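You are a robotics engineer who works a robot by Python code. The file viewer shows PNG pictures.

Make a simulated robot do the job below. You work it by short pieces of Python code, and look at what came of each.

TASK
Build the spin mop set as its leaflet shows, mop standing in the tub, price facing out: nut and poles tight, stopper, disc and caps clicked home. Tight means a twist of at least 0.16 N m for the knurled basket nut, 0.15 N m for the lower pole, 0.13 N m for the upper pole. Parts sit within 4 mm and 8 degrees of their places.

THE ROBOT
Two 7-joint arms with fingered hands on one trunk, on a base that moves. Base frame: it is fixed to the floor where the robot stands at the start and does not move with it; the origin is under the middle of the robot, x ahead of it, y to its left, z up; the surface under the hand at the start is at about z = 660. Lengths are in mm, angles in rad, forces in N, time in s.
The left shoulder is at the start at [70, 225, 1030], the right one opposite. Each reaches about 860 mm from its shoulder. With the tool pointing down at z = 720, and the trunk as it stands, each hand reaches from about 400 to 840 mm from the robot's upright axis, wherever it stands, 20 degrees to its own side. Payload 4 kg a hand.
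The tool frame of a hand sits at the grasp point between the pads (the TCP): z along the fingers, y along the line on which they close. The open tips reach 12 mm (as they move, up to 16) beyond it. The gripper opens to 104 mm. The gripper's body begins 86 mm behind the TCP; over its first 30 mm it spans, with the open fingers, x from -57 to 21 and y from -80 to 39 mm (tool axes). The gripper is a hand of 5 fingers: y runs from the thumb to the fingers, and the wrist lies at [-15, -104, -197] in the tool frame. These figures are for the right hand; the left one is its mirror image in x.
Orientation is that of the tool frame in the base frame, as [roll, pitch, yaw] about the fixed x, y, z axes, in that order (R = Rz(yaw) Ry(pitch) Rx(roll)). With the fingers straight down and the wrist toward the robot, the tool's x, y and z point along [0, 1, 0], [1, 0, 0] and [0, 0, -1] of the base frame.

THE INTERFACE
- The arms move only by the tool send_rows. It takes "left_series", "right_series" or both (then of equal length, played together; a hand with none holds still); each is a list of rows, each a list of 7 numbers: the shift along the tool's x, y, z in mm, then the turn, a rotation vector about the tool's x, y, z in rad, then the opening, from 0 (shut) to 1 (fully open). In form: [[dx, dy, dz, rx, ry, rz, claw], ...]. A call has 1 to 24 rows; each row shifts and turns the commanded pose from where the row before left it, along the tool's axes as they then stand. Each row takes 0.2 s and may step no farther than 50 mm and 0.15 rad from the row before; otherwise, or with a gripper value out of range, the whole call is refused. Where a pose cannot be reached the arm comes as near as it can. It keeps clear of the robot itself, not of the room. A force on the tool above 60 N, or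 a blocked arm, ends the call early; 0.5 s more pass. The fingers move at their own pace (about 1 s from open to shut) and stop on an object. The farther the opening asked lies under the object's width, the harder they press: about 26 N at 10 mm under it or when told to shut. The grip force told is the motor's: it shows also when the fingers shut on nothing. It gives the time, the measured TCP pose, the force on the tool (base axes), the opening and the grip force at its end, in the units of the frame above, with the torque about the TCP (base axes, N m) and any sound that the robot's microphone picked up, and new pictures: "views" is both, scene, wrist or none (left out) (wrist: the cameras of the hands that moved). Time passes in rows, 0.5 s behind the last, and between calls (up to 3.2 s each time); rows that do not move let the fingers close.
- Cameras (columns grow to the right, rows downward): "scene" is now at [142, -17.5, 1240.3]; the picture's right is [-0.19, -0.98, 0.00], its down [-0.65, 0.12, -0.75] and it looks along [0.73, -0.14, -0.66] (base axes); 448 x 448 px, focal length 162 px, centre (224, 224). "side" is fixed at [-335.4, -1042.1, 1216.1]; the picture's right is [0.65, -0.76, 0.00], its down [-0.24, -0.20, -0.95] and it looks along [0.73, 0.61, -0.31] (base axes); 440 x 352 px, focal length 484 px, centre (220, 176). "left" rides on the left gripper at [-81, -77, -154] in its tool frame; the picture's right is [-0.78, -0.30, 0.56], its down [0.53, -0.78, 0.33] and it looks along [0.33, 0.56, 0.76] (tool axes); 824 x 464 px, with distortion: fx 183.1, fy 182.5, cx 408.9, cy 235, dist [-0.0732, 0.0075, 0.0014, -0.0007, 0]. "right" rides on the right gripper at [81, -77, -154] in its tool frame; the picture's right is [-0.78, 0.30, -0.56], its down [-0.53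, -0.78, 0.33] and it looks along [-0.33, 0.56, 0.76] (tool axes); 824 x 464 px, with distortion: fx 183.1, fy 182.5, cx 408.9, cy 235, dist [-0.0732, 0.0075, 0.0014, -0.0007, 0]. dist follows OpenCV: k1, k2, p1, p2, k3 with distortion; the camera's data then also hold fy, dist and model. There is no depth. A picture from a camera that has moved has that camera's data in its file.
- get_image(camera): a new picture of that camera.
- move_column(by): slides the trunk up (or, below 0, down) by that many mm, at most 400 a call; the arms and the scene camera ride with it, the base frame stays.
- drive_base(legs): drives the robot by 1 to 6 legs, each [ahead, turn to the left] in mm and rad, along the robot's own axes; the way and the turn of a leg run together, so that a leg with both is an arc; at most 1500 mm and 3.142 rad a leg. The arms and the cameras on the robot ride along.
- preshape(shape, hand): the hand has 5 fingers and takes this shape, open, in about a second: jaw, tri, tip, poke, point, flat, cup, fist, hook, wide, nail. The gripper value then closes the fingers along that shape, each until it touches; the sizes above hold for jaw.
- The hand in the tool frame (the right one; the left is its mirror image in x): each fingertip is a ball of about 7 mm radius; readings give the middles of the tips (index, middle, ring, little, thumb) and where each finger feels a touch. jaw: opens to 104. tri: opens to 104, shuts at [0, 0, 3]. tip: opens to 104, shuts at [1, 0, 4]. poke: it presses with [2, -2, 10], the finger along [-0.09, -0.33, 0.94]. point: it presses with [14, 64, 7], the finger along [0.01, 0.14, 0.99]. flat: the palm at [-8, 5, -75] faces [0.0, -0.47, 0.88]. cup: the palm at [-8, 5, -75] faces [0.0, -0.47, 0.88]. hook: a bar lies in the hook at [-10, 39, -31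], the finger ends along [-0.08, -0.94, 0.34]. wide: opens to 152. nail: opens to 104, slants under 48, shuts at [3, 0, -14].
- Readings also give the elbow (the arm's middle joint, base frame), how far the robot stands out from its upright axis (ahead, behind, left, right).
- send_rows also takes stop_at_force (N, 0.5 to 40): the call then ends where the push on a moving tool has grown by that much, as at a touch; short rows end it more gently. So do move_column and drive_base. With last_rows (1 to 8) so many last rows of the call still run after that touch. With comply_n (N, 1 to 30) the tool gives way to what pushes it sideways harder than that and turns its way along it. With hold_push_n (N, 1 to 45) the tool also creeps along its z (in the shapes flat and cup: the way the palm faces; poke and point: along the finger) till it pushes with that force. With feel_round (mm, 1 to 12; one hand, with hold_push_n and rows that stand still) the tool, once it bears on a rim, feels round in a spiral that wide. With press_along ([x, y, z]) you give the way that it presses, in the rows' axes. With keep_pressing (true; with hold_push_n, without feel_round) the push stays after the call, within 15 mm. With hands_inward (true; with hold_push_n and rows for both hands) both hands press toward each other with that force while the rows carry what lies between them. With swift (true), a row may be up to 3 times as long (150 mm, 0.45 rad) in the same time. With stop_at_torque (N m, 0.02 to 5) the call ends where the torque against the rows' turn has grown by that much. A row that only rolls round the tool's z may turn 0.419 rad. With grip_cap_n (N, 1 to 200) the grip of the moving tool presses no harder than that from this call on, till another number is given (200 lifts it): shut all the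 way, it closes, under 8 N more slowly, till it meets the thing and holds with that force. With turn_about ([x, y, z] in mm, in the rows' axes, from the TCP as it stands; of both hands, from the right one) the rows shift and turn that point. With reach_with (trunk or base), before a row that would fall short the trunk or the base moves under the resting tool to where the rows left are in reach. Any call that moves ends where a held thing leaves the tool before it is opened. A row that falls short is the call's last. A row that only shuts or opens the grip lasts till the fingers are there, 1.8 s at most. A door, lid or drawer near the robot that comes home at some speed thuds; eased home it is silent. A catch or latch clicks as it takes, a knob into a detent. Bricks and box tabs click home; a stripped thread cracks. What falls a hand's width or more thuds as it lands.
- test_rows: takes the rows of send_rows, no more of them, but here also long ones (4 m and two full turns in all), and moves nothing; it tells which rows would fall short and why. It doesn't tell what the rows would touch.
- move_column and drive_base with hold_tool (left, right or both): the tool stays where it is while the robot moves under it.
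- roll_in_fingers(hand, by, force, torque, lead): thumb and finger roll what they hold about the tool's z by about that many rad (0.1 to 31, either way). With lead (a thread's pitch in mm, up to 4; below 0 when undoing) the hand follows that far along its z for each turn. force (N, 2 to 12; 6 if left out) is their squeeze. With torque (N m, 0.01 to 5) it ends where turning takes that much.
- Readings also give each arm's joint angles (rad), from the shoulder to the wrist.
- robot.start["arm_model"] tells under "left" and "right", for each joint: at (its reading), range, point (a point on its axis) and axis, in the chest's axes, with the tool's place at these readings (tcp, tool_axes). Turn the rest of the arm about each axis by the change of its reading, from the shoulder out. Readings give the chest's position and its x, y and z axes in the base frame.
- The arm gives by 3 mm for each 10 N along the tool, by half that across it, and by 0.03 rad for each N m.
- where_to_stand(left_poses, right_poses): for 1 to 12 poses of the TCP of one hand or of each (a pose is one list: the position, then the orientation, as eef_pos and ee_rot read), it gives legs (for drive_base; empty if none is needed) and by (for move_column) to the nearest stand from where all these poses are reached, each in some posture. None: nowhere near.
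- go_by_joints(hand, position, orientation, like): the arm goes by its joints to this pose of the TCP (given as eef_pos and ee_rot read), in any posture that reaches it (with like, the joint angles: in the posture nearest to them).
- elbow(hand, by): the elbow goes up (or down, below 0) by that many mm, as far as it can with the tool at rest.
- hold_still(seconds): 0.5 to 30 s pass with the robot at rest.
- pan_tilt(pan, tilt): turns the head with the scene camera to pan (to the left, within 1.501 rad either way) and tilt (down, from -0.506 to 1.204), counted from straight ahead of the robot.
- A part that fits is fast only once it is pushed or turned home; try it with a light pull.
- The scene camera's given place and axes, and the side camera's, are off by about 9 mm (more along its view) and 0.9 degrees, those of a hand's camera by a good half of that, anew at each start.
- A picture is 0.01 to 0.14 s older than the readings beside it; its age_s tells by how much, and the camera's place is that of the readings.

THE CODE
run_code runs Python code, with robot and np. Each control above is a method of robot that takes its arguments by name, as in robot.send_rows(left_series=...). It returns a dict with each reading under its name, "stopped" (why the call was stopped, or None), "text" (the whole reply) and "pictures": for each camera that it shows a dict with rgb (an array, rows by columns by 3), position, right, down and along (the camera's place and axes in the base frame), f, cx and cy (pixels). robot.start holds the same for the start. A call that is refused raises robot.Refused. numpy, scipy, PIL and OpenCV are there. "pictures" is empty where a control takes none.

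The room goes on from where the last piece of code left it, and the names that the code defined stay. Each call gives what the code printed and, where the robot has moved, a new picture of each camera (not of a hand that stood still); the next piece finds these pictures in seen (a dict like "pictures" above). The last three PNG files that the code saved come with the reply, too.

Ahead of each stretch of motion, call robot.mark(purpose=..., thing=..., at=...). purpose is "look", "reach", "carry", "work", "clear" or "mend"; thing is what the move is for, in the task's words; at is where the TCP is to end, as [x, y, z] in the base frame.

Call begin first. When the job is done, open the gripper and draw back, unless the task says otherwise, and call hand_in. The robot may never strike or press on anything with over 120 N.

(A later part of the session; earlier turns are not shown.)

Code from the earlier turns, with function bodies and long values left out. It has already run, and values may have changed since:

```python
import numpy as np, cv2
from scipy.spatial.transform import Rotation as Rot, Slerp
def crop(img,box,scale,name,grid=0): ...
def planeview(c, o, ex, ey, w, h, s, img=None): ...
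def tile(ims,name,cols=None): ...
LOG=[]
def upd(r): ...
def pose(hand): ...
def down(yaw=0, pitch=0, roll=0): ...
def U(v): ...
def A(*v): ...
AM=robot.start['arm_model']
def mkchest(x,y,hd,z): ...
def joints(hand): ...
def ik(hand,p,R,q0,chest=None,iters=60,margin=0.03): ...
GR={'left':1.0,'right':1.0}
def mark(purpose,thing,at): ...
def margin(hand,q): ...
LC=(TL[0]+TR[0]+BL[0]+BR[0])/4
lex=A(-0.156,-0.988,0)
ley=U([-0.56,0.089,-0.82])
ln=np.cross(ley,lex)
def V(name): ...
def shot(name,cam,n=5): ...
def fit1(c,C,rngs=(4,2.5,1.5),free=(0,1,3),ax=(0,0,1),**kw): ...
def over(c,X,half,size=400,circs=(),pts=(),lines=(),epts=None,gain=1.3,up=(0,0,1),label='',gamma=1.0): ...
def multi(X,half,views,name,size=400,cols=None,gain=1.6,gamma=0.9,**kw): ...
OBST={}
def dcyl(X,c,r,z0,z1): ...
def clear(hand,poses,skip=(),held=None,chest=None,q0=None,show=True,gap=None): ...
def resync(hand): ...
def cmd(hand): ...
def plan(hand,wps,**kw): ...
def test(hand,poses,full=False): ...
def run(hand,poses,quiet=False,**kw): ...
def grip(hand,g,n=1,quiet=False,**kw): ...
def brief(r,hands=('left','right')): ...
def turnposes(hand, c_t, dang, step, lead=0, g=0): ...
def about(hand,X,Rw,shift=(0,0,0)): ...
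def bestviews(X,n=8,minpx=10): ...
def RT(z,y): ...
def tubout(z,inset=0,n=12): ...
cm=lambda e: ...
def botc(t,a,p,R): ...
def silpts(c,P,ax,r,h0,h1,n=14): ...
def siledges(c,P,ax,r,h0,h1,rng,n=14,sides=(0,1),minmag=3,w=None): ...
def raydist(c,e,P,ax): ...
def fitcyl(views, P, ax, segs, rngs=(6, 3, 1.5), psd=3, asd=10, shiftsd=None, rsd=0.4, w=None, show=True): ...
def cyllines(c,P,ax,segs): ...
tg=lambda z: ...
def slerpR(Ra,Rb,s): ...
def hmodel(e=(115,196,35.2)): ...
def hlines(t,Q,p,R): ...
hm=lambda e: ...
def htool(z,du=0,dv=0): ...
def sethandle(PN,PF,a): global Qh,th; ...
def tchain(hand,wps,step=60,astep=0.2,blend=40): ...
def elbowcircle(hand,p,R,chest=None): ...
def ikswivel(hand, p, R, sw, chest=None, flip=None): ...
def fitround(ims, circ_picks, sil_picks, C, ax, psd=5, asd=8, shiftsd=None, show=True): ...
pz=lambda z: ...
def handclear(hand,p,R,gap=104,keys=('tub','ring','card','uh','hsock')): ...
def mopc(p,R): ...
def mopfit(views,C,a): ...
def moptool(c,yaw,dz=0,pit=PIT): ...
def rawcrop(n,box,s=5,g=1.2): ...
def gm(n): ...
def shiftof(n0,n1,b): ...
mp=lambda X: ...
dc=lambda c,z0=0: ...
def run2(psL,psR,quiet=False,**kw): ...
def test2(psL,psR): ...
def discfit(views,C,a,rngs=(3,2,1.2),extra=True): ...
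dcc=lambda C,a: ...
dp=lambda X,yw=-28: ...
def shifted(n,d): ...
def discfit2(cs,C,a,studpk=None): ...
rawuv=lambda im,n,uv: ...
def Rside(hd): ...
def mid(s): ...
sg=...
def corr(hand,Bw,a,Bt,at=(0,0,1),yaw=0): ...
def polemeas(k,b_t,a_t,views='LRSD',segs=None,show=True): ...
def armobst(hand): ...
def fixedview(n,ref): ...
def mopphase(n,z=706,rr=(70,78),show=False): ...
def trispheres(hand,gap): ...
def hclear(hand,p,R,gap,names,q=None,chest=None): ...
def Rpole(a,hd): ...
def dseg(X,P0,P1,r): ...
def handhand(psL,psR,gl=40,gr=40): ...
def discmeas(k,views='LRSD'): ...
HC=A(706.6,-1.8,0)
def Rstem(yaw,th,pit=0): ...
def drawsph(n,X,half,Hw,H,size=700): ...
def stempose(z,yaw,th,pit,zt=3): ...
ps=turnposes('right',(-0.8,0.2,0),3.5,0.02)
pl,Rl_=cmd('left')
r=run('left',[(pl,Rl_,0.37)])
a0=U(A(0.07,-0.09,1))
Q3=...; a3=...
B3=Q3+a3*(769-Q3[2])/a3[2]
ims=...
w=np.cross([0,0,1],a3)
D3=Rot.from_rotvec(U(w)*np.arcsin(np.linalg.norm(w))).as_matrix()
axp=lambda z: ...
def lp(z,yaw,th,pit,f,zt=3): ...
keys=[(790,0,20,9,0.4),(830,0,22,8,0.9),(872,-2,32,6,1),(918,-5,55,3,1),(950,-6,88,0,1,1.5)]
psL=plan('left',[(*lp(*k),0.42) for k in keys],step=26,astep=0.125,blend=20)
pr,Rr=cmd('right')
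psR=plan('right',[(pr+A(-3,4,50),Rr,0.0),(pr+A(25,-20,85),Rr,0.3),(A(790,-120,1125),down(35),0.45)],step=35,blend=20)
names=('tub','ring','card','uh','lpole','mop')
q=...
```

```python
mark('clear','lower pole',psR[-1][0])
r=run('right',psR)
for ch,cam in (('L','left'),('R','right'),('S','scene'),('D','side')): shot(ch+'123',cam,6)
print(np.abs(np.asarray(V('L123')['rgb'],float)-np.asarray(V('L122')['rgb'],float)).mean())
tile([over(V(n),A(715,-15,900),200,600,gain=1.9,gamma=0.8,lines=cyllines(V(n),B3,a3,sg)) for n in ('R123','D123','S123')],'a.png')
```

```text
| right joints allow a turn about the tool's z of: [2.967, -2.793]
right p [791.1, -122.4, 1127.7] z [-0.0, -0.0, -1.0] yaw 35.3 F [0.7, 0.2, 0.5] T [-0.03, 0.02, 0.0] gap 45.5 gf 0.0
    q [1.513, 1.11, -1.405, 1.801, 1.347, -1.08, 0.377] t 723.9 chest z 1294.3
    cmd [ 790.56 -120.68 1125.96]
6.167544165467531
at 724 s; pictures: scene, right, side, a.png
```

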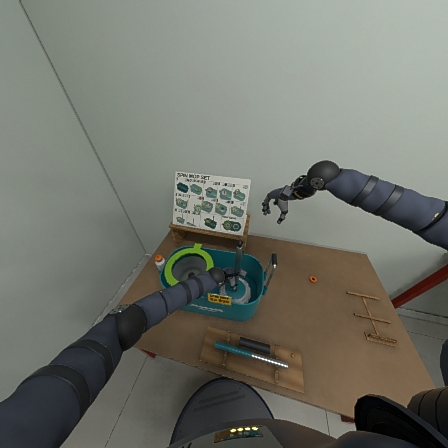

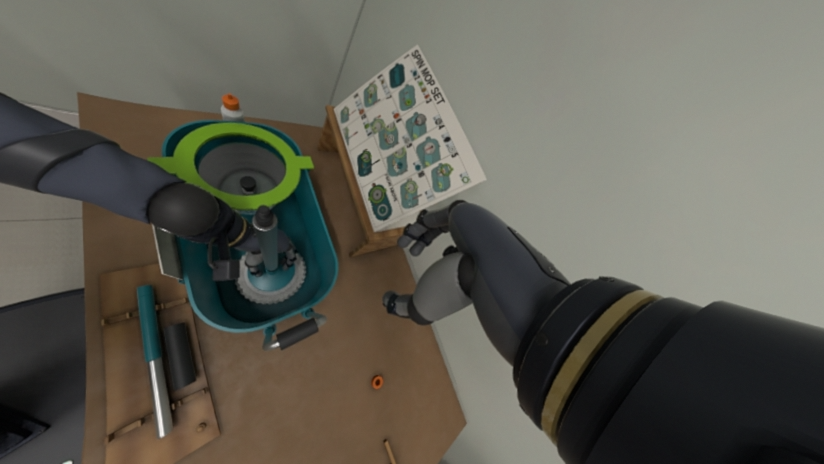

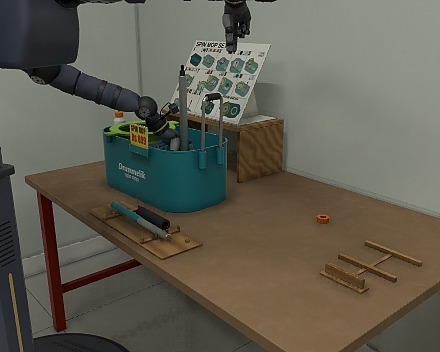

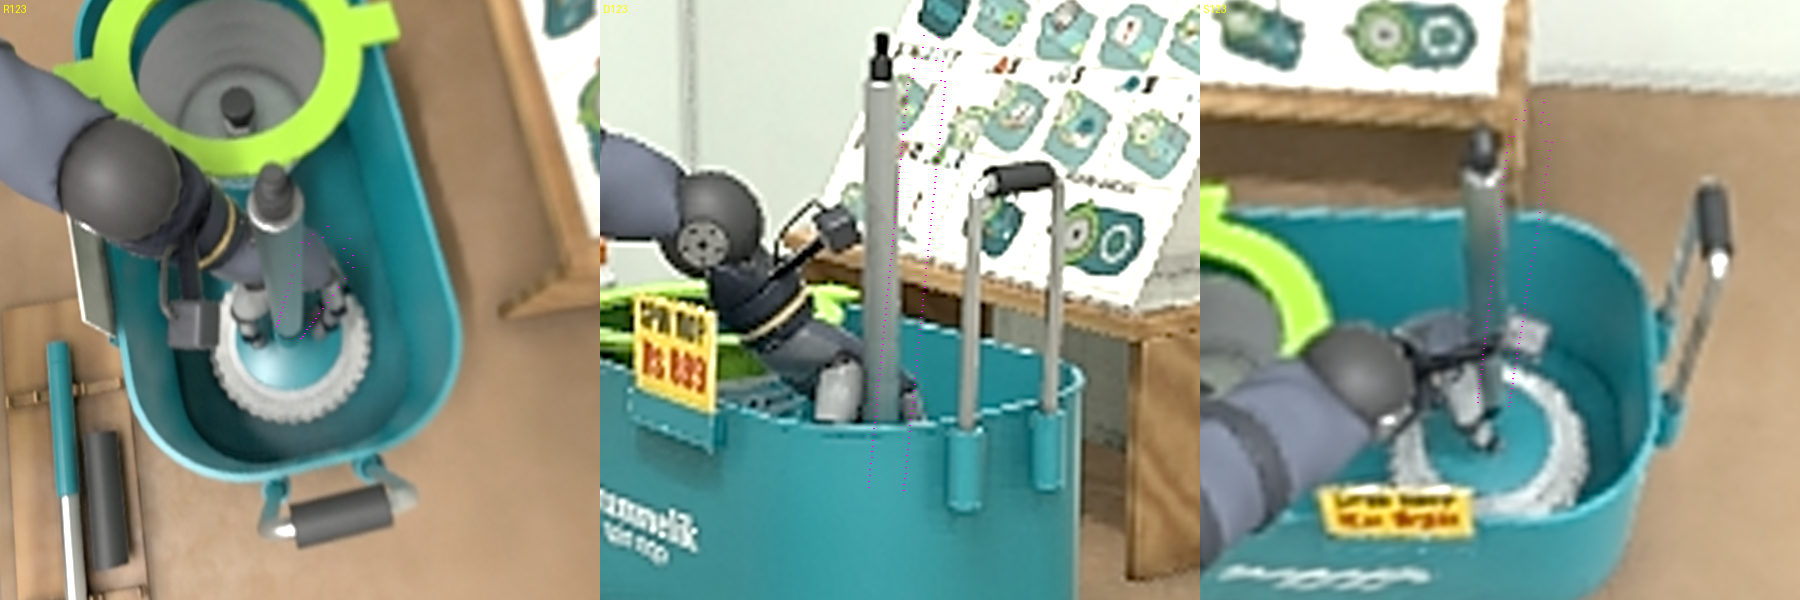

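```python
Q3,a3=fitcyl(['L123','R123','D123','S123'],A(706,-3,900),A(0,0,1),{'L123':[(12,-110,30)],'R123':[(12,-40,130)],'D123':[(12,0,130)],'S123':[(12,30,130)]},rngs=(4,3,1.5),psd=3,asd=2)
for n in ('L123','R123','S123'):
    print(n,fit1(V(n),[706,-3,717.5,52.5],free=(0,1))[0],fit1(V(n),[706,-3,696,80],free=(0,1),rngs=(4,3,2.5))[0])
print(LC,lex,ley,ln)
pts=[LC-lex*160+ley*110, LC-lex*60+ley*110, LC+lex*150+ley*40]
for P_ in pts: print(P_,bestviews(P_,8))
```

```text
cyl [707.45  -5.3  900.  ] [-0.003, 0.001, 1.0] sd [0.61 0.79 0.16 0.09] shifts [[0.0, -0.2, 0.0, 0.0], [0.0, 0.0, 0.0, -0.1], [0.1, -0.2, 0.0, 0.0], [0.2, 1.0, -0.0, -0.2]] {('L123', 0): (13, 0.13), ('R123', 0): (24, 0.17), ('D123', 0): (26, 0.28), ('S123', 0): (25, 0.27)}
L123 [708.04  -5.49 717.5   52.5 ] [706.52  -5.25 696.    80.  ]
R123 [707.58  -4.03 717.5   52.5 ] [707.25  -5.44 696.    80.  ]
S123 [707.82  -4.08 717.5   52.5 ] [709.26  -4.01 696.    80.  ]
[1039.8   154.06  998.72] [-0.16 -0.99  0.  ] [-0.56  0.09 -0.82] [-0.81  0.13  0.57]
[1002.97  321.96  908.24] [('L117', np.float64(1.64)), ('L116', np.float64(1.57)), ('L123', np.float64(1.52)), ('L118', np.float64(1.52)), ('L122', np.float64(1.52)), ('L121', np.float64(1.52)), ('L120', np.float64(1.51)), ('L119', np.float64(1.47))]
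[987.37 223.16 908.24] [('L110', np.float64(2.87)), ('L112', np.float64(1.66)), ('L114', np.float64(1.64)), ('L105', np.float64(1.63)), ('L107', np.float64(1.63)), ('L109', np.float64(1.63)), ('L108', np.float64(1.63)), ('L106', np.float64(1.63))]
[993.93   9.43 965.82] [('L2', np.float64(1.77)), ('R29', np.float64(1.35)), ('R36', np.float64(1.1)), ('R37', np.float64(1.09)), ('R38', np.float64(1.09)), ('R35', np.float64(1.07)), ('R34', np.float64(1.05)), ('R64', np.float64(1.02))]
at 724 s; pictures: none, as the robot has not moved
```

```python
def leaf(n,x0,x1,y0,y1,s):
    a_=planeview(V(n),LC+lex*x0+ley*y0,lex,ley,x1-x0,y1-y0,s); return np.clip(a_*1.25,0,255)
tile([leaf('L110',-210,100,30,150,5.5),leaf('L117',-210,100,30,150,5.5)],'a.png',1)
```

```text
at 724 s; pictures: a.png
```

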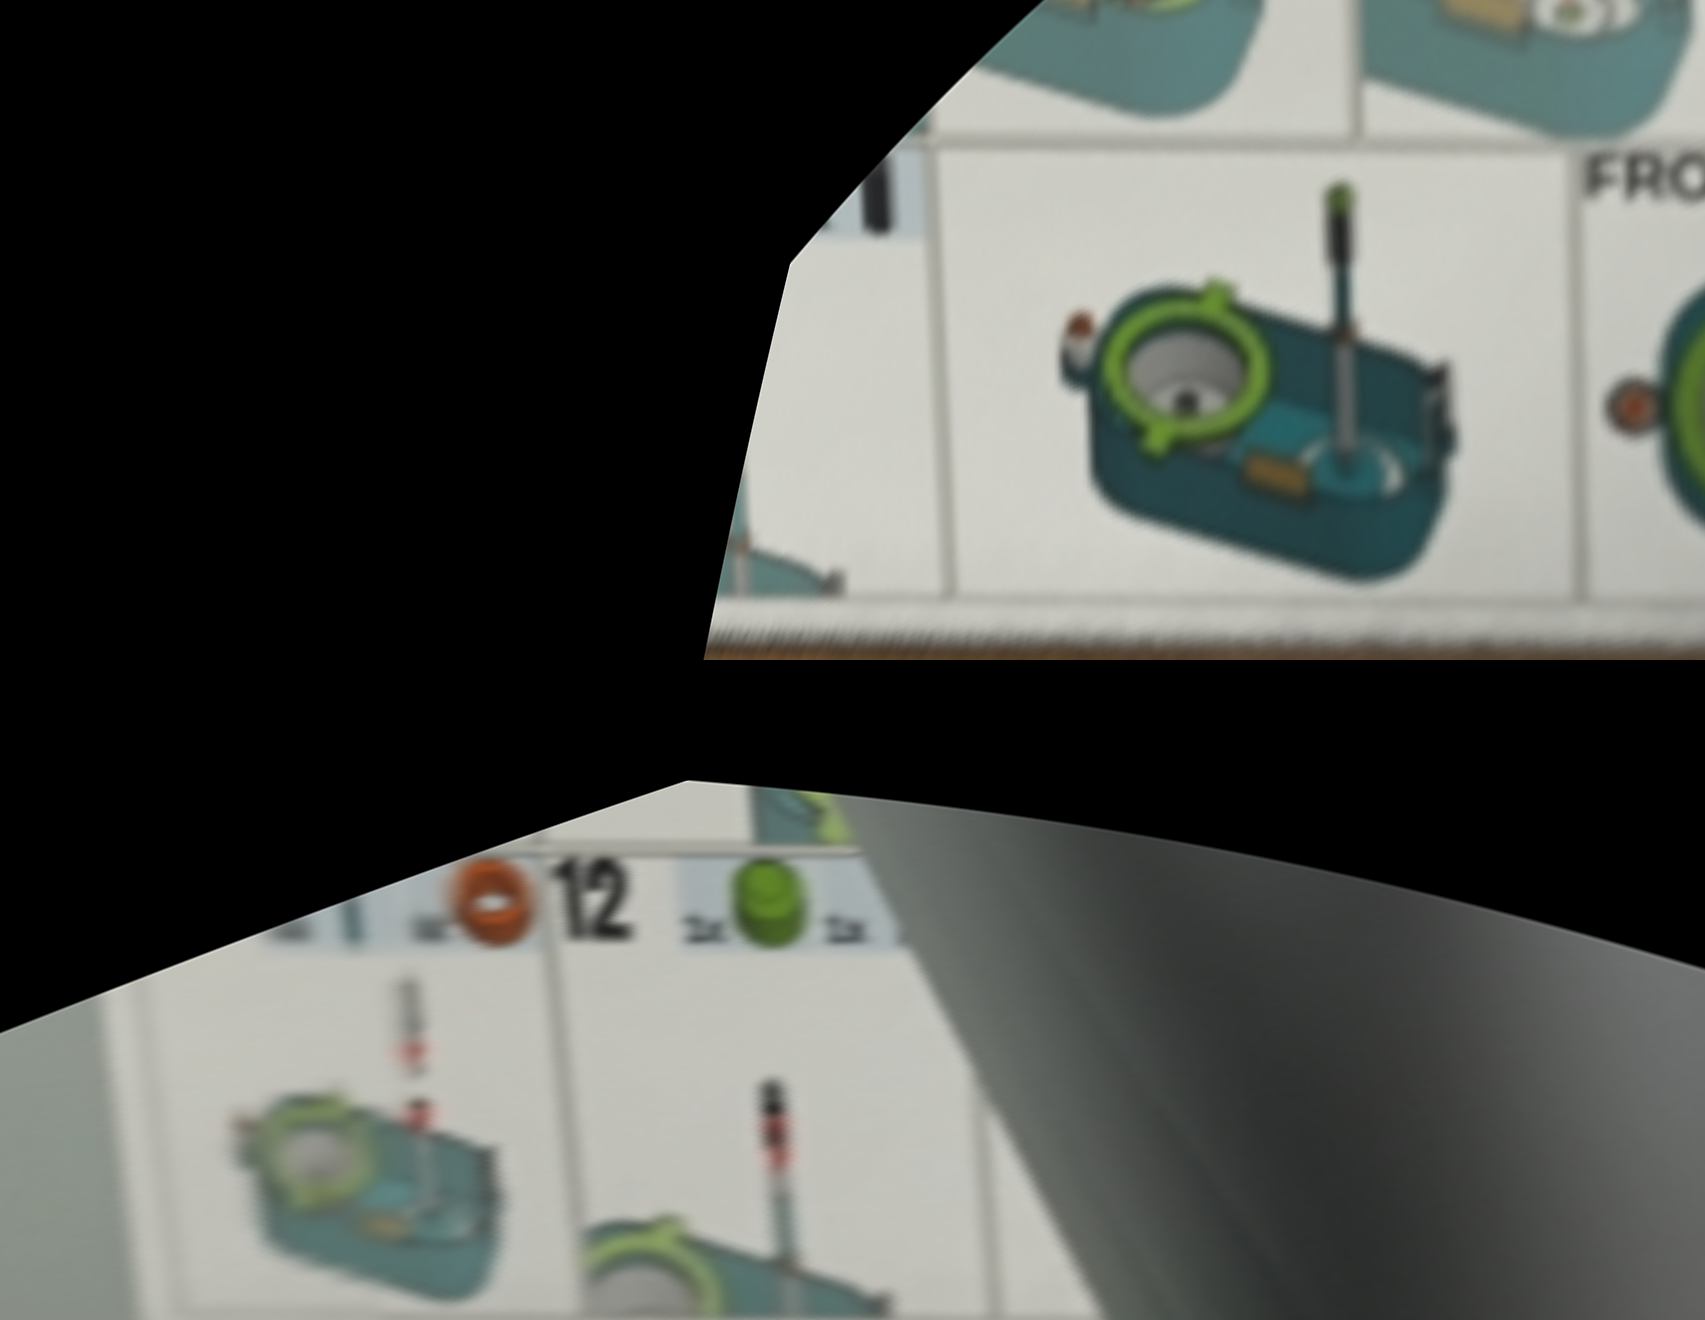

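```python
print(np.array(AM['right']['range']).round(2).tolist())
MH=A(707.4,-4.6,0)
def RsideR(h,dip=0):
    z=A(np.cos(np.radians(h))*np.cos(np.radians(dip)),np.sin(np.radians(h))*np.cos(np.radians(dip)),-np.sin(np.radians(dip))); x=U(A(0,0,1)-z*z[2]); return np.array([x,np.cross(z,x),z]).T
def feas(hand,p,R,zs,q0,base=(162,-1,15)):
    out=[]
    for z in zs:
        q,e=ik(hand,p,R,q0,mkchest(*base,z),iters=150); out.append('%d:%s'%(z,('%.2f'%margin(hand,q)+str(q.round(1).tolist())) if e<1 else 'X%.0f'%e))
    return ' '.join(out)
qr=A(1.4,0.9,-1.45,1.8,1.6,-0.92,-0.3); ql=A(0.53,0.1,-0.78,1.06,2.17,-0.7,-0.23)
for yaw in (20,50,80): print('top',yaw,feas('right',MH+A(0,0,1342),down(yaw),(1260,1320,1380,1440),qr))
print('L lower',feas('left',MH+A(0,0,1000),Rside(-96),(1260,1320,1380,1440),ql))
print('L upper',feas('left',MH+A(0,0,1180),Rside(-96),(1260,1320,1380,1440),ql))
print('L pick',feas('left',A(460,-50,686),down(-9.3),(1260,1320,1380,1440),A(0.23,-0.04,-1.7,1.32,-0.42,-1.17,1.44)))
for h in (90,60,30): print('R side',h,feas('right',MH+A(0,0,1180),RsideR(h),(1260,1320,1380,1440),A(0.5,0.3,-0.6,1.5,2.0,-0.6,0)))
for yaw in (-30,-10,10): print('collar',yaw,feas('right',A(820.3,-440.5,672),down(yaw),(1230,1260,1280,1300),A(0.8,0.3,-1,0.8,0.5,-0.6,0.5)))
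print('R tube',feas('right',A(488,-91,684),down(-9.3),(1260,1320,1380,1440),A(0.5,0.3,-1,1.4,0.5,-0.8,0.8)))
```

```text
[[-1.15, 2.97], [-0.4, 2.57], [-2.57, 2.57], [0.03, 2.51], [-2.86, 2.86], [-2.01, 2.01], [-3.0, 3.0]]
top 20 1260:0.32[2.1, 0.7, -1.3, 1.7, 1.5, -1.7, 0.9] 1320:0.39[2.0, 0.7, -1.4, 1.8, 1.4, -1.6, 1.0] 1380:0.46[1.8, 0.8, -1.4, 2.0, 1.3, -1.5, 1.1] 1440:0.48[1.7, 0.8, -1.4, 2.0, 1.2, -1.5, 1.1]
top 50 1260:0.49[2.0, 0.7, -1.3, 1.6, 1.7, -1.5, 0.4] 1320:0.59[1.9, 0.8, -1.3, 1.8, 1.7, -1.4, 0.4] 1380:0.64[1.8, 0.9, -1.4, 1.9, 1.6, -1.3, 0.4] 1440:0.56[1.7, 0.9, -1.4, 2.0, 1.5, -1.2, 0.5]
top 80 1260:0.47[1.9, 0.7, -1.2, 1.4, 2.0, -1.5, -0.2] 1320:0.58[1.8, 0.8, -1.3, 1.6, 1.9, -1.4, -0.2] 1380:0.69[1.7, 0.8, -1.3, 1.7, 1.9, -1.3, -0.2] 1440:0.75[1.6, 0.9, -1.3, 1.8, 1.8, -1.2, -0.2]
L lower 1260:0.61[0.6, 0.2, -0.9, 1.3, 2.1, -0.6, 0.0] 1320:0.52[0.5, 0.1, -0.8, 1.1, 2.2, -0.7, -0.2] 1380:0.41[0.5, 0.0, -0.7, 0.8, 2.2, -0.8, -0.4] 1440:X1
L upper 1260:0.82[1.1, 0.4, -1.2, 1.7, 1.9, -0.3, 0.8] 1320:0.76[0.9, 0.4, -1.1, 1.6, 2.0, -0.3, 0.5] 1380:0.69[0.7, 0.3, -1.0, 1.5, 2.0, -0.4, 0.3] 1440:0.61[0.6, 0.2, -0.9, 1.3, 2.1, -0.6, 0.0]
L pick 1260:0.49[0.3, 0.1, -1.6, 1.5, -0.3, -1.2, 1.3] 1320:0.44[0.3, 0.0, -1.7, 1.3, -0.4, -1.0, 1.4] 1380:0.33[0.3, -0.1, -1.7, 0.9, -0.4, -0.8, 1.6] 1440:-0.08[0.2, -0.3, -1.7, 0.3, -0.7, -0.5, 2.0]
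R side 90 1260:0.32[1.0, 1.3, -1.3, 2.2, 2.4, 0.3, 0.5] 1320:0.40[0.6, 1.2, -1.0, 2.1, 2.1, 0.2, 0.6] 1380:0.52[0.1, 0.9, -0.5, 2.0, 1.9, -0.0, 0.5] 1440:0.67[-0.0, 0.6, -0.3, 1.8, 2.1, -0.3, 0.1]
R side 60 1260:0.08[0.8, 1.0, -1.2, 2.4, 2.8, 1.1, -0.1] 1320:0.18[0.6, 1.0, -1.1, 2.3, 2.5, 1.0, -0.1] 1380:0.31[0.3, 0.9, -0.9, 2.2, 2.3, 0.9, -0.0] 1440:0.46[0.1, 0.7, -0.7, 2.0, 2.1, 0.7, 0.0]
R side 30 1260:0.18[0.7, 0.5, -1.0, 2.3, 2.4, 1.8, -0.5] 1320:0.26[0.4, 0.5, -1.0, 2.2, 2.2, 1.6, -0.4] 1380:0.39[0.2, 0.4, -0.9, 2.1, 2.1, 1.4, -0.3] 1440:0.54[0.1, 0.3, -0.8, 2.0, 1.9, 1.2, -0.2]
collar -30 1230:0.50[0.4, 0.8, -0.7, 0.9, 0.5, -0.6, 1.0] 1260:0.32[0.5, 0.8, -0.7, 0.7, 0.5, -0.5, 1.0] 1280:0.14[0.5, 0.7, -0.8, 0.5, 0.5, -0.4, 0.9] 1300:X3
collar -10 1230:0.43[0.5, 0.9, -1.0, 0.8, 1.1, -0.3, 0.4] 1260:0.22[0.6, 0.8, -1.1, 0.6, 1.3, -0.2, 0.2] 1280:-0.02[0.6, 0.7, -1.0, 0.3, 1.7, -0.2, -0.4] 1300:X12
collar 10 1230:0.22[0.5, 0.9, -0.9, 0.6, 1.9, -0.4, -0.8] 1260:X2 1280:X28 1300:X48
R tube 1260:0.62[-0.2, 0.5, -0.9, 1.9, -0.5, -1.3, 1.6] 1320:0.85[-0.2, 0.4, -0.8, 1.7, -0.6, -1.1, 1.6] 1380:0.73[-0.2, 0.3, -0.8, 1.4, -0.7, -0.9, 1.7] 1440:0.59[-0.2, 0.2, -0.7, 1.0, -0.9, -0.7, 1.9]
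at 724 s; pictures: none, as the robot has not moved
```

```python
last=None
for i,l in enumerate(LOG):
    for h in ('right',):
        if l[h+'_eef_pos'][2]<700 and l[h+'_grasp_force']>1:
            print(i,l['time_s'],l[h+'_shape'],l[h+'_eef_pos'],l[h+'_finger_gap'],l[h+'_grasp_force'],l[h+'_contact_force'],l.get(h+'_touch'),l[h+'_fingertips'][0],l[h+'_fingertips'][4])
CO=A(820.3,-440.5,671.7)
bv=bestviews(CO,8); print(bv)
ims=multi(CO-A(0,0,5),30,[b[0] for b in bv[:6]],'a.png',size=500,cols=3,circs=[(*CO,16.6),(*CO[:2],660,16.6),(*CO,9.5)])
```

```text
53 104.6 tri [469.1, -245.0, 677.9] 20.3 7.2 [-0.4, -0.4, 1.7] [[6.9, 12.6, 3.6], [-8.3, 13.5, 4.1], None, None, [-1.3, -15.3, 3.5]] [9.4, 16.9, 4.0] [0.1, -20.2, 3.6]
63 124.9 tip [568.8, -453.5, 690.3] 28.1 14.9 [-0.2, -0.7, 0.4] [[0.7, 14.9, 4.3], None, None, None, [0.8, -18.1, 2.7]] [0.2, 18.7, 3.5] [0.1, -23.1, 2.9]
83 287.1 tri [565.2, -356.2, 686.6] 22.8 18.4 [-0.9, -0.9, 1.3] [[9.2, 10.9, 3.8], [-9.8, 9.3, 4.2], None, None, [0.4, -17.9, 3.0]] [9.2, 15.7, 4.0] [0.1, -23.4, 2.7]
117 365.7 tri [710.3, -665.1, 675.6] 65.1 15.5 [0.4, -1.1, -0.1] [[9.6, 42.0, -8.9], [-8.0, 39.9, -8.5], None, None, [-0.9, -36.1, -3.9]] [8.8, 42.2, 4.7] [0.3, -39.9, 2.7]
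127 390.4 tri [666.8, -485.7, 673.7] 22.8 19.8 [-0.3, -0.1, 0.7] [[6.3, 12.7, 3.9], [-6.0, 13.3, 2.5], None, None, [0.4, -14.6, 1.4]] [9.4, 17.2, 4.0] [0.0, -19.3, 2.0]
143 430.4 tri [407.4, -482.7, 694.5] 95.7 24.3 [0.3, 0.8, 5.2] [[8.0, 46.2, 5.3], [-5.5, 56.1, 11.7], None, None, [-1.1, -49.6, 4.0]] [8.9, 49.8, 5.3] [-0.3, -52.6, 3.9]
[('R19', np.float64(0.95)), ('L0', np.float64(0.93)), ('L1', np.float64(0.85)), ('R72', np.float64(0.72)), ('R73', np.float64(0.7)), ('R55', np.float64(0.68)), ('R84', np.float64(0.66)), ('L118', np.float64(0.66))]
at 724 s; pictures: a.png
```

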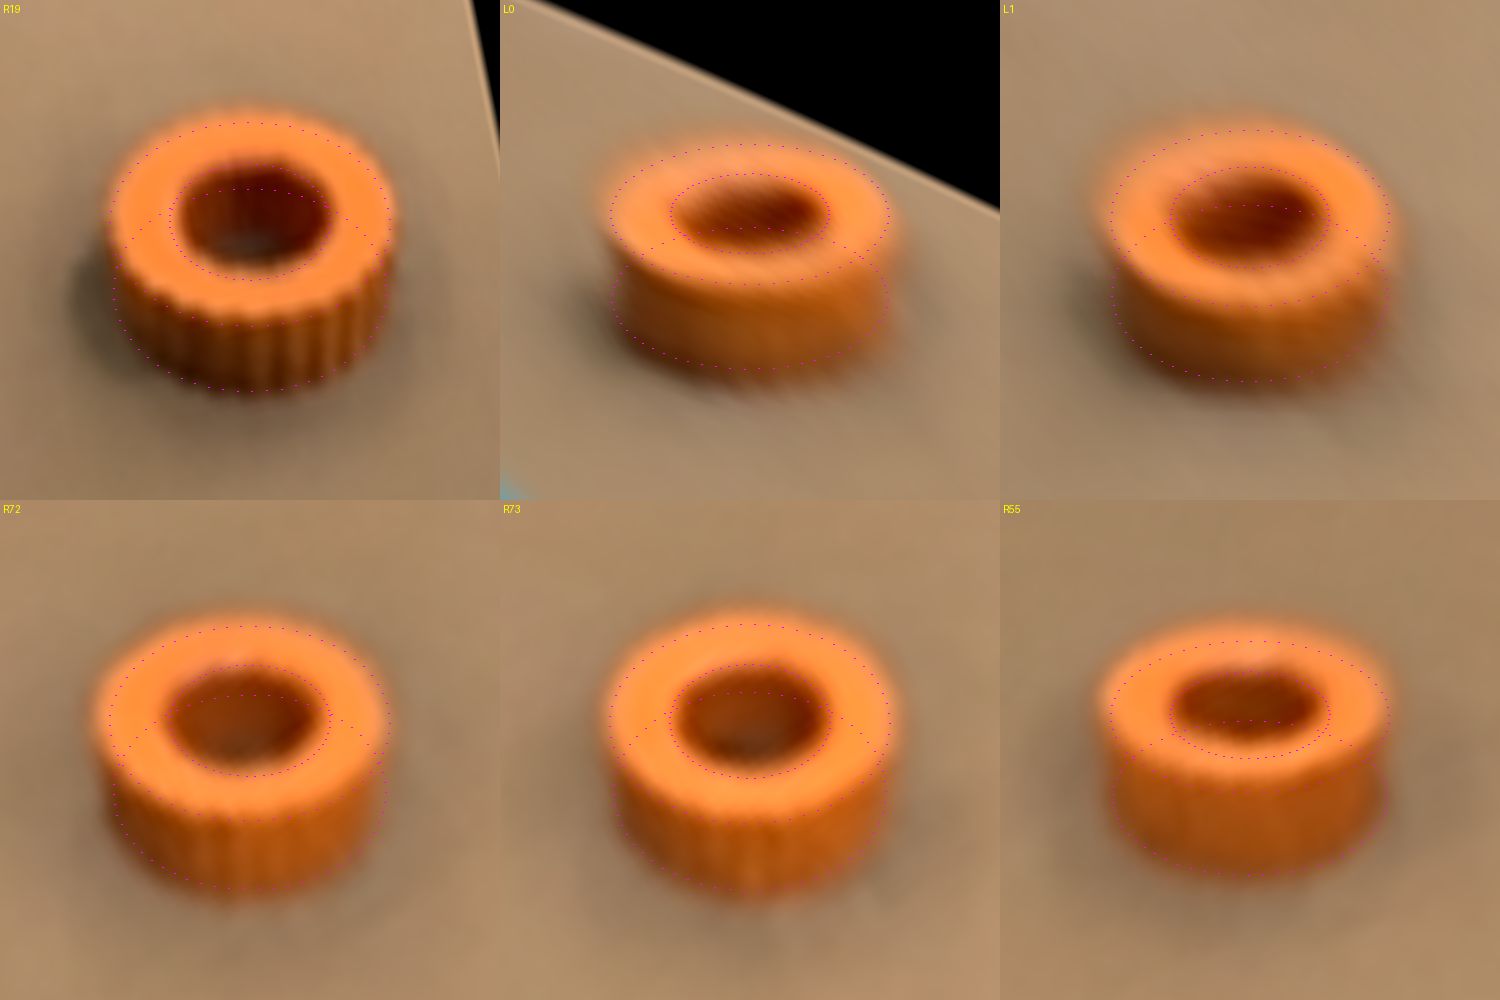

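```python
HC=MH.copy(); OBST['lpole']=lambda X: dcyl(X,MH,12,765,1079); OBST.pop('rarm',None)
keys=[(790,0,21.5,9),(830,0,23,8),(885,-2,34,6),(945,-5,58,3),(995,-6,90,0,1.5)]
psL=plan('left',[(*stempose(*k),0.42) for k in keys],step=28,astep=0.125,blend=20)
CO=A(820.3,-440.5,673); Rc_=down(-25); gpc=A(CO[0],CO[1],674.5)-Rc_@A(0,0.8,0)
psR=plan('right',[(A(815,-320,1060),down(10),0.48),(gpc+A(0,0,90),Rc_,0.48)],step=40,blend=60)
names=('tub','ring','card','uh','lpole','mop')
q=joints('left'); out=[]
for p_,R_,g in psL:
    q,e=ik('left',p_,R_,q); d=hclear('left',p_,R_,42,names,q); out.append((min(d.values()),min(d,key=d.get)))
print(out)
clear('right',psR); print(handhand(psL,psR)); t=test2(psL,psR); print(t,len(psL),len(psR))
if t.startswith('every'):
    mark('reach','orange collar',gpc)
    r=run2(psL,psR)
    r=upd(robot.move_column(by=-45)); resync('left'); resync('right'); brief(r)
    for ch,cam in (('L','left'),('R','right'),('S','scene'),('D','side')): shot(ch+'124',cam,6)
    C,e,rm=fit1(V('R124'),[*CO,9.4],free=(0,1,3)); C2,e2,rm2=fit1(V('R124'),[*CO,17.2],free=(0,1,3)); print(C,len(e),C2,len(e2))
    tile([over(V('R124'),CO,45,600,gain=1.5,circs=[C,C2,(*C[:2],660,17.2)]),over(V('L124'),MH+A(0,0,1060),45,600,gain=1.5,circs=[(*MH[:2],1048,12)])],'a.png')
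```

```text
[(7, 'lpole'), (7, 'lpole'), (8, 'lpole'), (8, 'lpole'), (8, 'lpole'), (8, 'lpole'), (8, 'lpole'), (8, 'lpole'), (8, 'lpole'), (8, 'lpole'), (8, 'lpole'), (8, 'lpole'), (8, 'lpole'), (8, 'lpole')]
n 15 ikerr 0.1 margin 0.62 qend [ 0.86  1.04 -1.63  0.97  0.71 -0.43  1.41] | 
[199, 201, 218, 233, 245, 267, 291, 301, 279, 264, 258, 261, 272, 286, 294]
every row is in reach 14 15
  | left joints allow a turn about the tool's z of: [0.873, -2.094]
  | right joints allow a turn about the tool's z of: [1.047, -0.175]
left p [704.8, -5.1, 994.6] z [-0.118, -0.993, 0.003] yaw -6.8 F [0.0, 0.3, 0.2] T [-0.01, 0.01, -0.01] gap 41.4 gf 0.1
    q [0.531, 0.129, -0.787, 1.171, 2.136, -0.665, -0.143] t 728.1 chest z 1296.2
right p [820.4, -443.0, 762.7] z [-0.001, 0.0, -1.0] yaw -24.7 F [0.0, -0.3, -0.4] T [-0.02, -0.01, 0.03] gap 49.1 gf 0.1
    q [0.824, 1.026, -1.573, 0.944, 0.719, -0.424, 1.368] t 728.1 chest z 1296.2
    cmd [707.05  -3.24 994.96] [ 820.14 -440.85  764.05]
left p [705.5, -4.9, 949.8] z [-0.118, -0.993, 0.003] yaw -6.8 F [0.2, -0.9, 0.1] T [-0.01, 0.03, 0.0] gap 41.4 gf 0.2
    q [0.538, 0.134, -0.803, 1.168, 2.161, -0.66, -0.157] t 729.3 chest z 1252.1
right p [820.1, -441.0, 717.1] z [-0.001, 0.0, -1.0] yaw -24.7 F [0.1, -0.7, -0.4] T [-0.01, 0.03, 0.01] gap 49.1 gf 0.0
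    q [0.841, 1.021, -1.609, 0.935, 0.724, -0.414, 1.384] t 729.3 chest z 1252.1
[ 820.45 -439.55  673.      9.3 ] 60 [ 820.52 -439.62  673.     16.69] 60
at 729 s; pictures: scene, right, left, side, a.png
```

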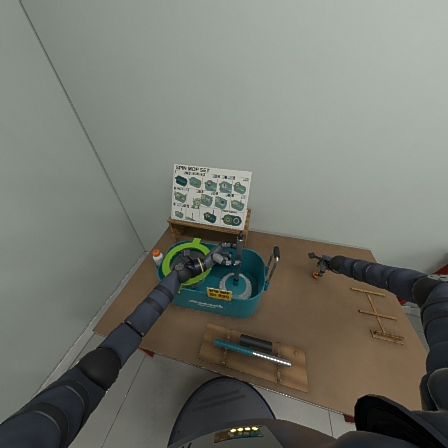

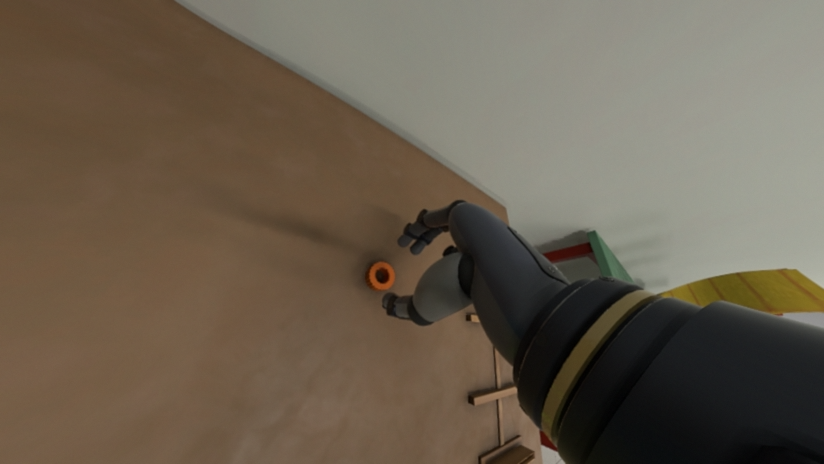

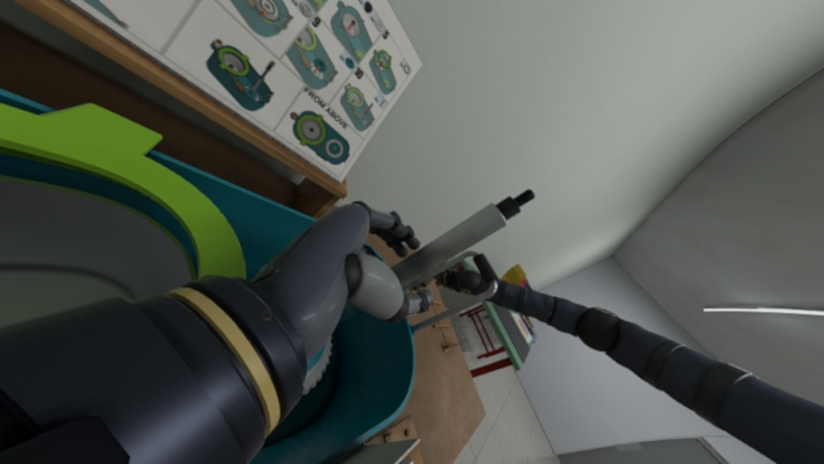

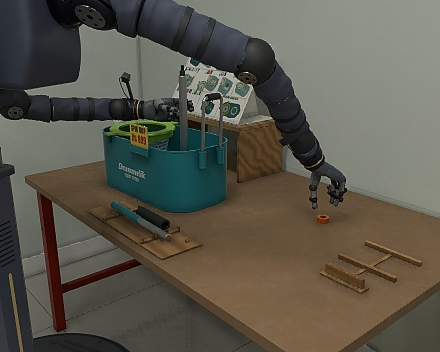

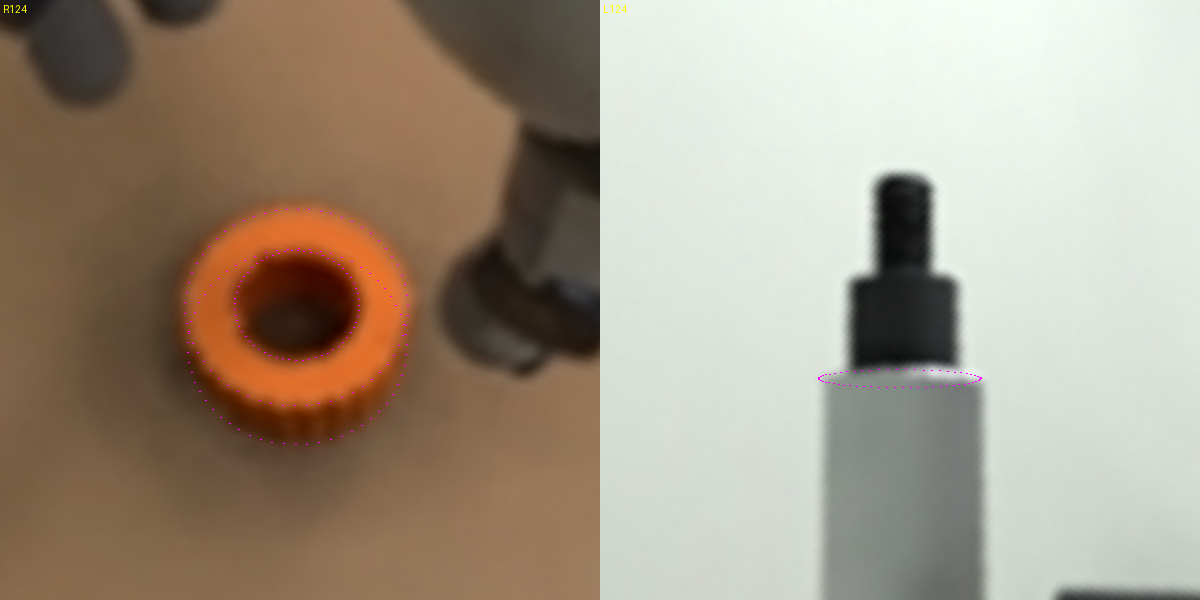

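```python
pc,Rc=cmd('right'); g=A(820.5,-439.8,0)-Rc@A(0,0.8,0); g[2]=0
ps=[(g+A(0,0,z),Rc,0.44) for z in (700,685,679)]
mark('reach','orange collar',g+A(0,0,674))
r=run('right',ps,quiet=True)
r=run('right',[(g+A(0,0,z),Rc,0.44) for z in (677,675.5,674,672.5,671)],stop_at_force=2.0)
pc,Rc=cmd('right'); print(pc)
r=run('right',[(pc+A(0,0,1.0),Rc,0.36),(pc+A(0,0,1.0),Rc,0)],grip_cap_n=11,quiet=True)
r=grip('right',0,1); print(r['right_fingertips'])
shot('R125','right',6)
tile([over(V('R125'),CO,45,600,gain=1.5,circs=[C,C2,(*C[:2],660,17.2)])],'a.png')
```

```text
| right joints allow a turn about the tool's z of: [0.873, -0.175]
  | stopped in row 5 (right hand): the force on the tool changed by as much as was asked; the commanded pose now lies on the row's line, as far along as the tool got
right p [821.8, -440.5, 672.2] z [0.001, -0.0, -1.0] yaw -24.7 F [-0.6, 0.2, 1.1] T [-0.01, 0.02, 0.01] gap 44.9 gf 0.0
    q [0.778, 0.871, -1.614, 0.686, 0.799, -0.3, 1.321] t 732.1 chest z 1252.0 touch [[13.0, 30.9, 11.7], None, None, None, None]
    cmd [ 820.91 -440.04  672.2 ]
[ 820.91 -440.04  672.2 ]
  | right joints allow a turn about the tool's z of: [0.873, -0.175]
right p [820.4, -439.9, 674.1] z [0.001, -0.001, -1.0] yaw -24.9 F [0.1, -0.8, 1.7] T [0.01, -0.02, 0.0] gap 26.8 gf 8.0
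    q [0.777, 0.878, -1.609, 0.702, 0.784, -0.307, 1.333] t 734.1 chest z 1252.0 mean force [0.06, -0.11, 2.1] touch [[7.0, 16.3, 3.8], [-5.9, 16.3, 3.2], None, None, [1.1, -13.6, 3.1]]
    cmd [ 820.71 -439.97  673.7 ]
[[9.1, 20.6, 3.8], [-8.3, 19.8, 3.5], [-24.9, -4.0, -64.5], [-37.5, -5.5, -69.7], [0.2, -19.4, 2.9]]
at 734 s; pictures: scene, right, side, a.png
```

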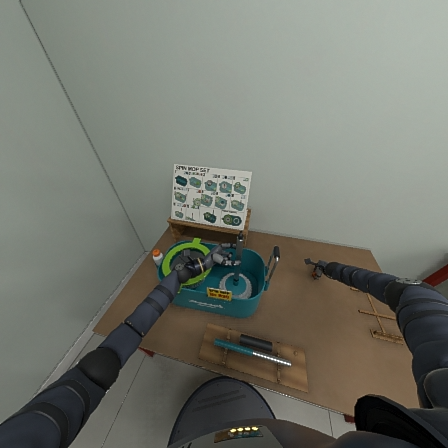

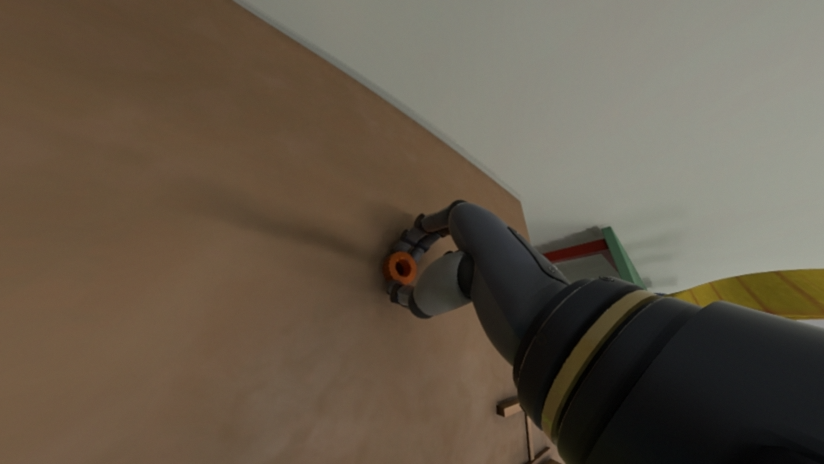

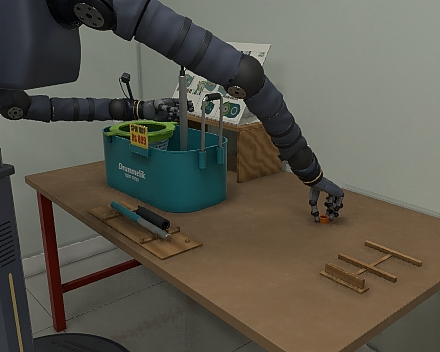

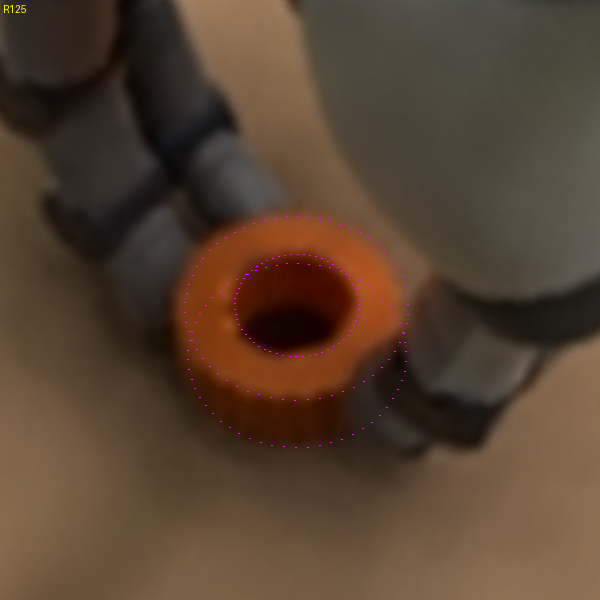

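```python
pc,Rc=cmd('right'); Rr=down(55); c_t=A(0.3,2.2,13.5)
hv=MH+A(0,0,1087)-Rr@c_t
ps=plan('right',[(pc+A(0,0,50),Rc,0),(A(830,-270,960),down(5),0),(A(785,-90,1118),down(42),0),(hv+A(0,0,14),Rr,0),(hv,Rr,0)],step=42,astep=0.12,blend=50)
q=clear('right',ps,held=[[0.3,2.2,7,18]],gap=30,skip=('table','collar')); t=test('right',ps); print(t)
q=joints('right')
for p_,R_,g in ps[::3]:
    q,e=ik('right',p_,R_,q); print(p_.round(0),q.round(2))
print(min(handhand([cmd('left')+(0.42,)],ps)))
if t.startswith('every'):
    mark('carry','orange collar',hv)
    r=run('right',ps); print(r['right_fingertips'])
    for ch,cam in (('L','left'),('R','right'),('S','scene'),('D','side')): shot(ch+'126',cam,6)
    p,R=pose('right'); ct=p+R@A(0.3,2.2,0.5); cb=p+R@c_t
    cs=[(*ct,16.8),(*ct,9.3),(*cb,16.8),(*MH[:2],1048,12),(*MH[:2],1078.5,4.5)]
    tile([over(V(n),MH+A(0,0,1080),40,600,gain=1.7,gamma=0.8,circs=cs) for n in ('R126','L126','D126')],'a.png')
```

```text
n 18 ikerr 0.1 margin 0.48 qend [ 1.55  0.94 -1.4   1.96  1.4  -1.11  0.37] | held-lpole -4@17#0, hand-lpole 13@17#0
every row is in reach
[ 821. -440.  694.] [ 0.8   0.95 -1.59  0.83  0.73 -0.37  1.37]
[ 824. -384.  802.] [ 0.99  1.19 -1.59  1.32  0.73 -0.58  1.24]
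[ 828. -312.  902.] [ 1.2   1.26 -1.57  1.58  0.9  -0.75  0.96]
[ 820. -231.  994.] [ 1.38  1.25 -1.51  1.73  1.1  -0.91  0.67]
[ 797. -140. 1074.] [ 1.52  1.14 -1.45  1.79  1.32 -1.05  0.42]
[ 742.  -45. 1116.] [ 1.59  0.99 -1.41  1.88  1.44 -1.12  0.33]
122
  | right joints allow a turn about the tool's z of: [2.967, -3.142]
right p [707.2, -5.6, 1098.0] z [-0.002, -0.002, -1.0] yaw 54.7 F [0.2, 0.1, -0.1] T [0.04, 0.01, 0.0] gap 27.0 gf 7.3
    q [1.524, 0.93, -1.372, 1.965, 1.384, -1.122, 0.374] t 738.2 chest z 1251.7 touch [[8.8, 16.9, 3.9], [-6.3, 16.1, 3.3], None, None, [1.7, -14.6, 2.7]]
    cmd [ 707.     -5.95 1099.85]
[[9.1, 20.6, 3.8], [-8.1, 20.2, 2.7], [-24.9, -4.0, -64.5], [-37.5, -5.5, -69.7], [1.0, -20.4, 2.2]]
at 738 s; pictures: scene, right, side, a.png
```

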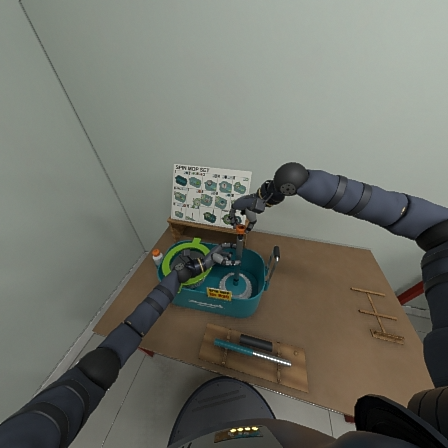

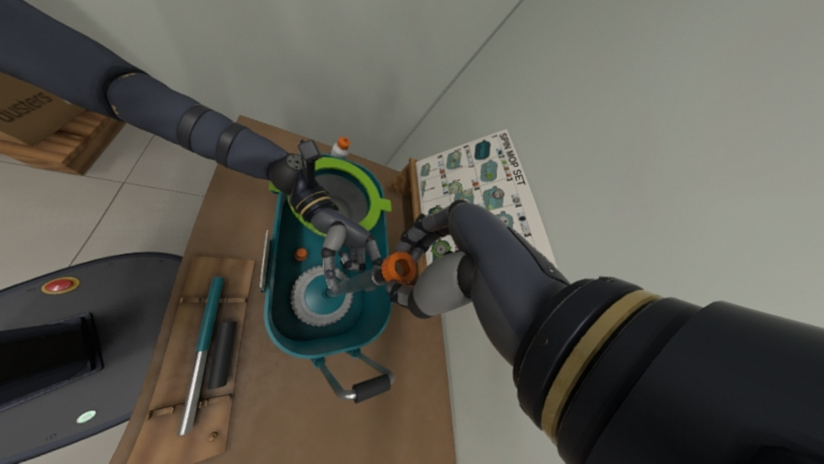

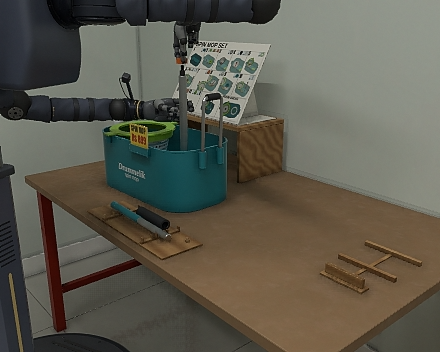

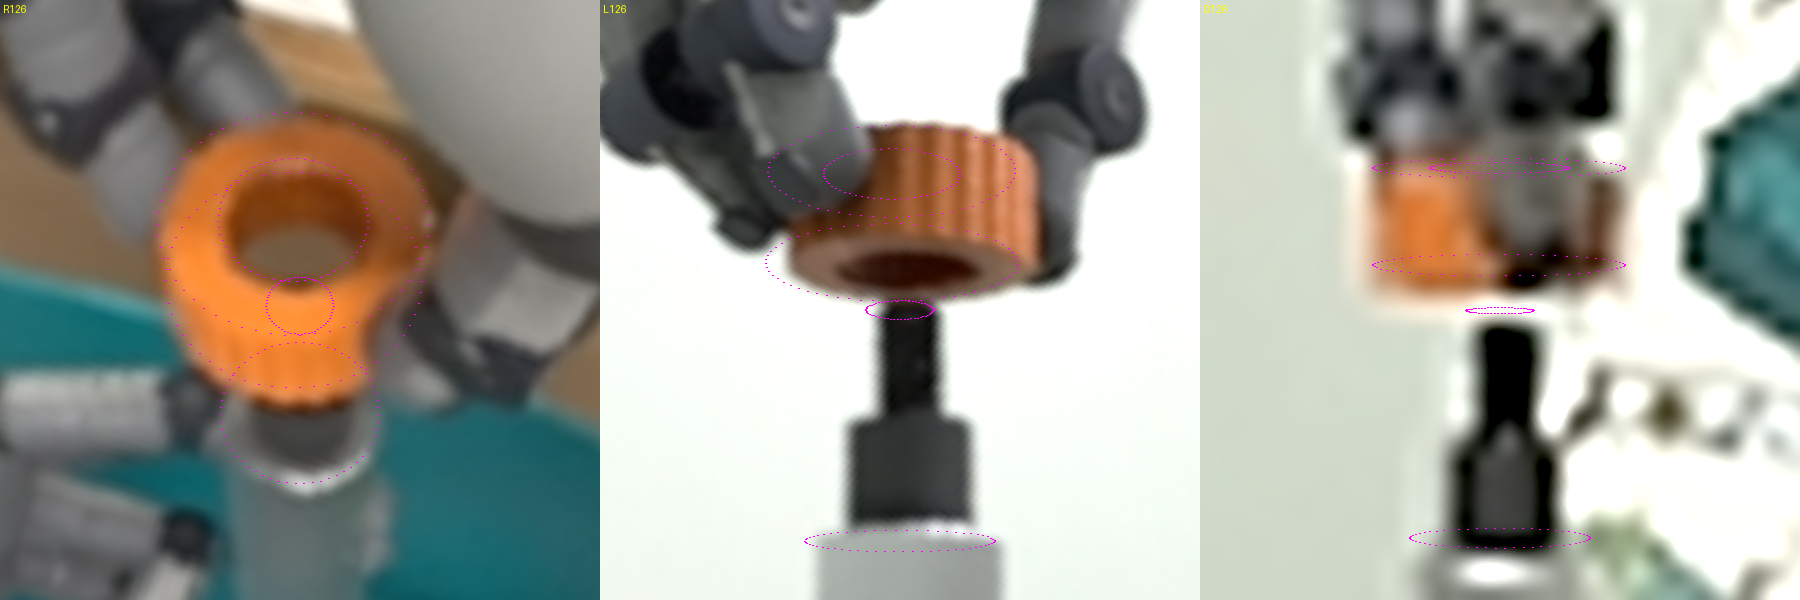

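```python
pc,Rc=cmd('right'); b=pc+A(0.9,-1.2,0)
mark('carry','orange collar',b-A(0,0,37))
r=run('right',[(b-A(0,0,z),Rc,0) for z in (4,12,18)],quiet=True)
r=run('right',[(b-A(0,0,z),Rc,0) for z in np.arange(20,41,2.0)],stop_at_force=1.8)
print(pc-cmd('right')[0])
for ch,cam in (('L','left'),('R','right'),('D','side')): shot(ch+'127',cam,6)
cs=[(*MH[:2],1048,12),(*MH[:2],1078.5,4.5)]
tile([over(V(n),MH+A(0,0,1060),40,600,gain=1.7,gamma=0.8,circs=cs) for n in ('R127','L127','D127')],'a.png')
```

```text
| right joints allow a turn about the tool's z of: [2.618, -3.142]
  | stopped in row 11 (right hand): the force on the tool changed by as much as was asked; the commanded pose now lies on the row's line, as far along as the tool got
right p [708.8, -7.4, 1062.8] z [-0.003, 0.001, -1.0] yaw 54.6 F [0.9, -0.1, 1.9] T [0.02, -0.02, 0.0] gap 26.3 gf 8.8
    q [1.468, 0.944, -1.421, 1.972, 1.316, -1.047, 0.382] t 742.1 chest z 1253.3 touch [[7.8, 16.5, 2.8], [-6.1, 14.9, 3.2], None, None, [1.5, -14.5, 3.8]]
    cmd [ 708.44   -7.27 1062.8 ]
[-1.44  1.32 37.05]
at 742 s; pictures: scene, right, side, a.png
```

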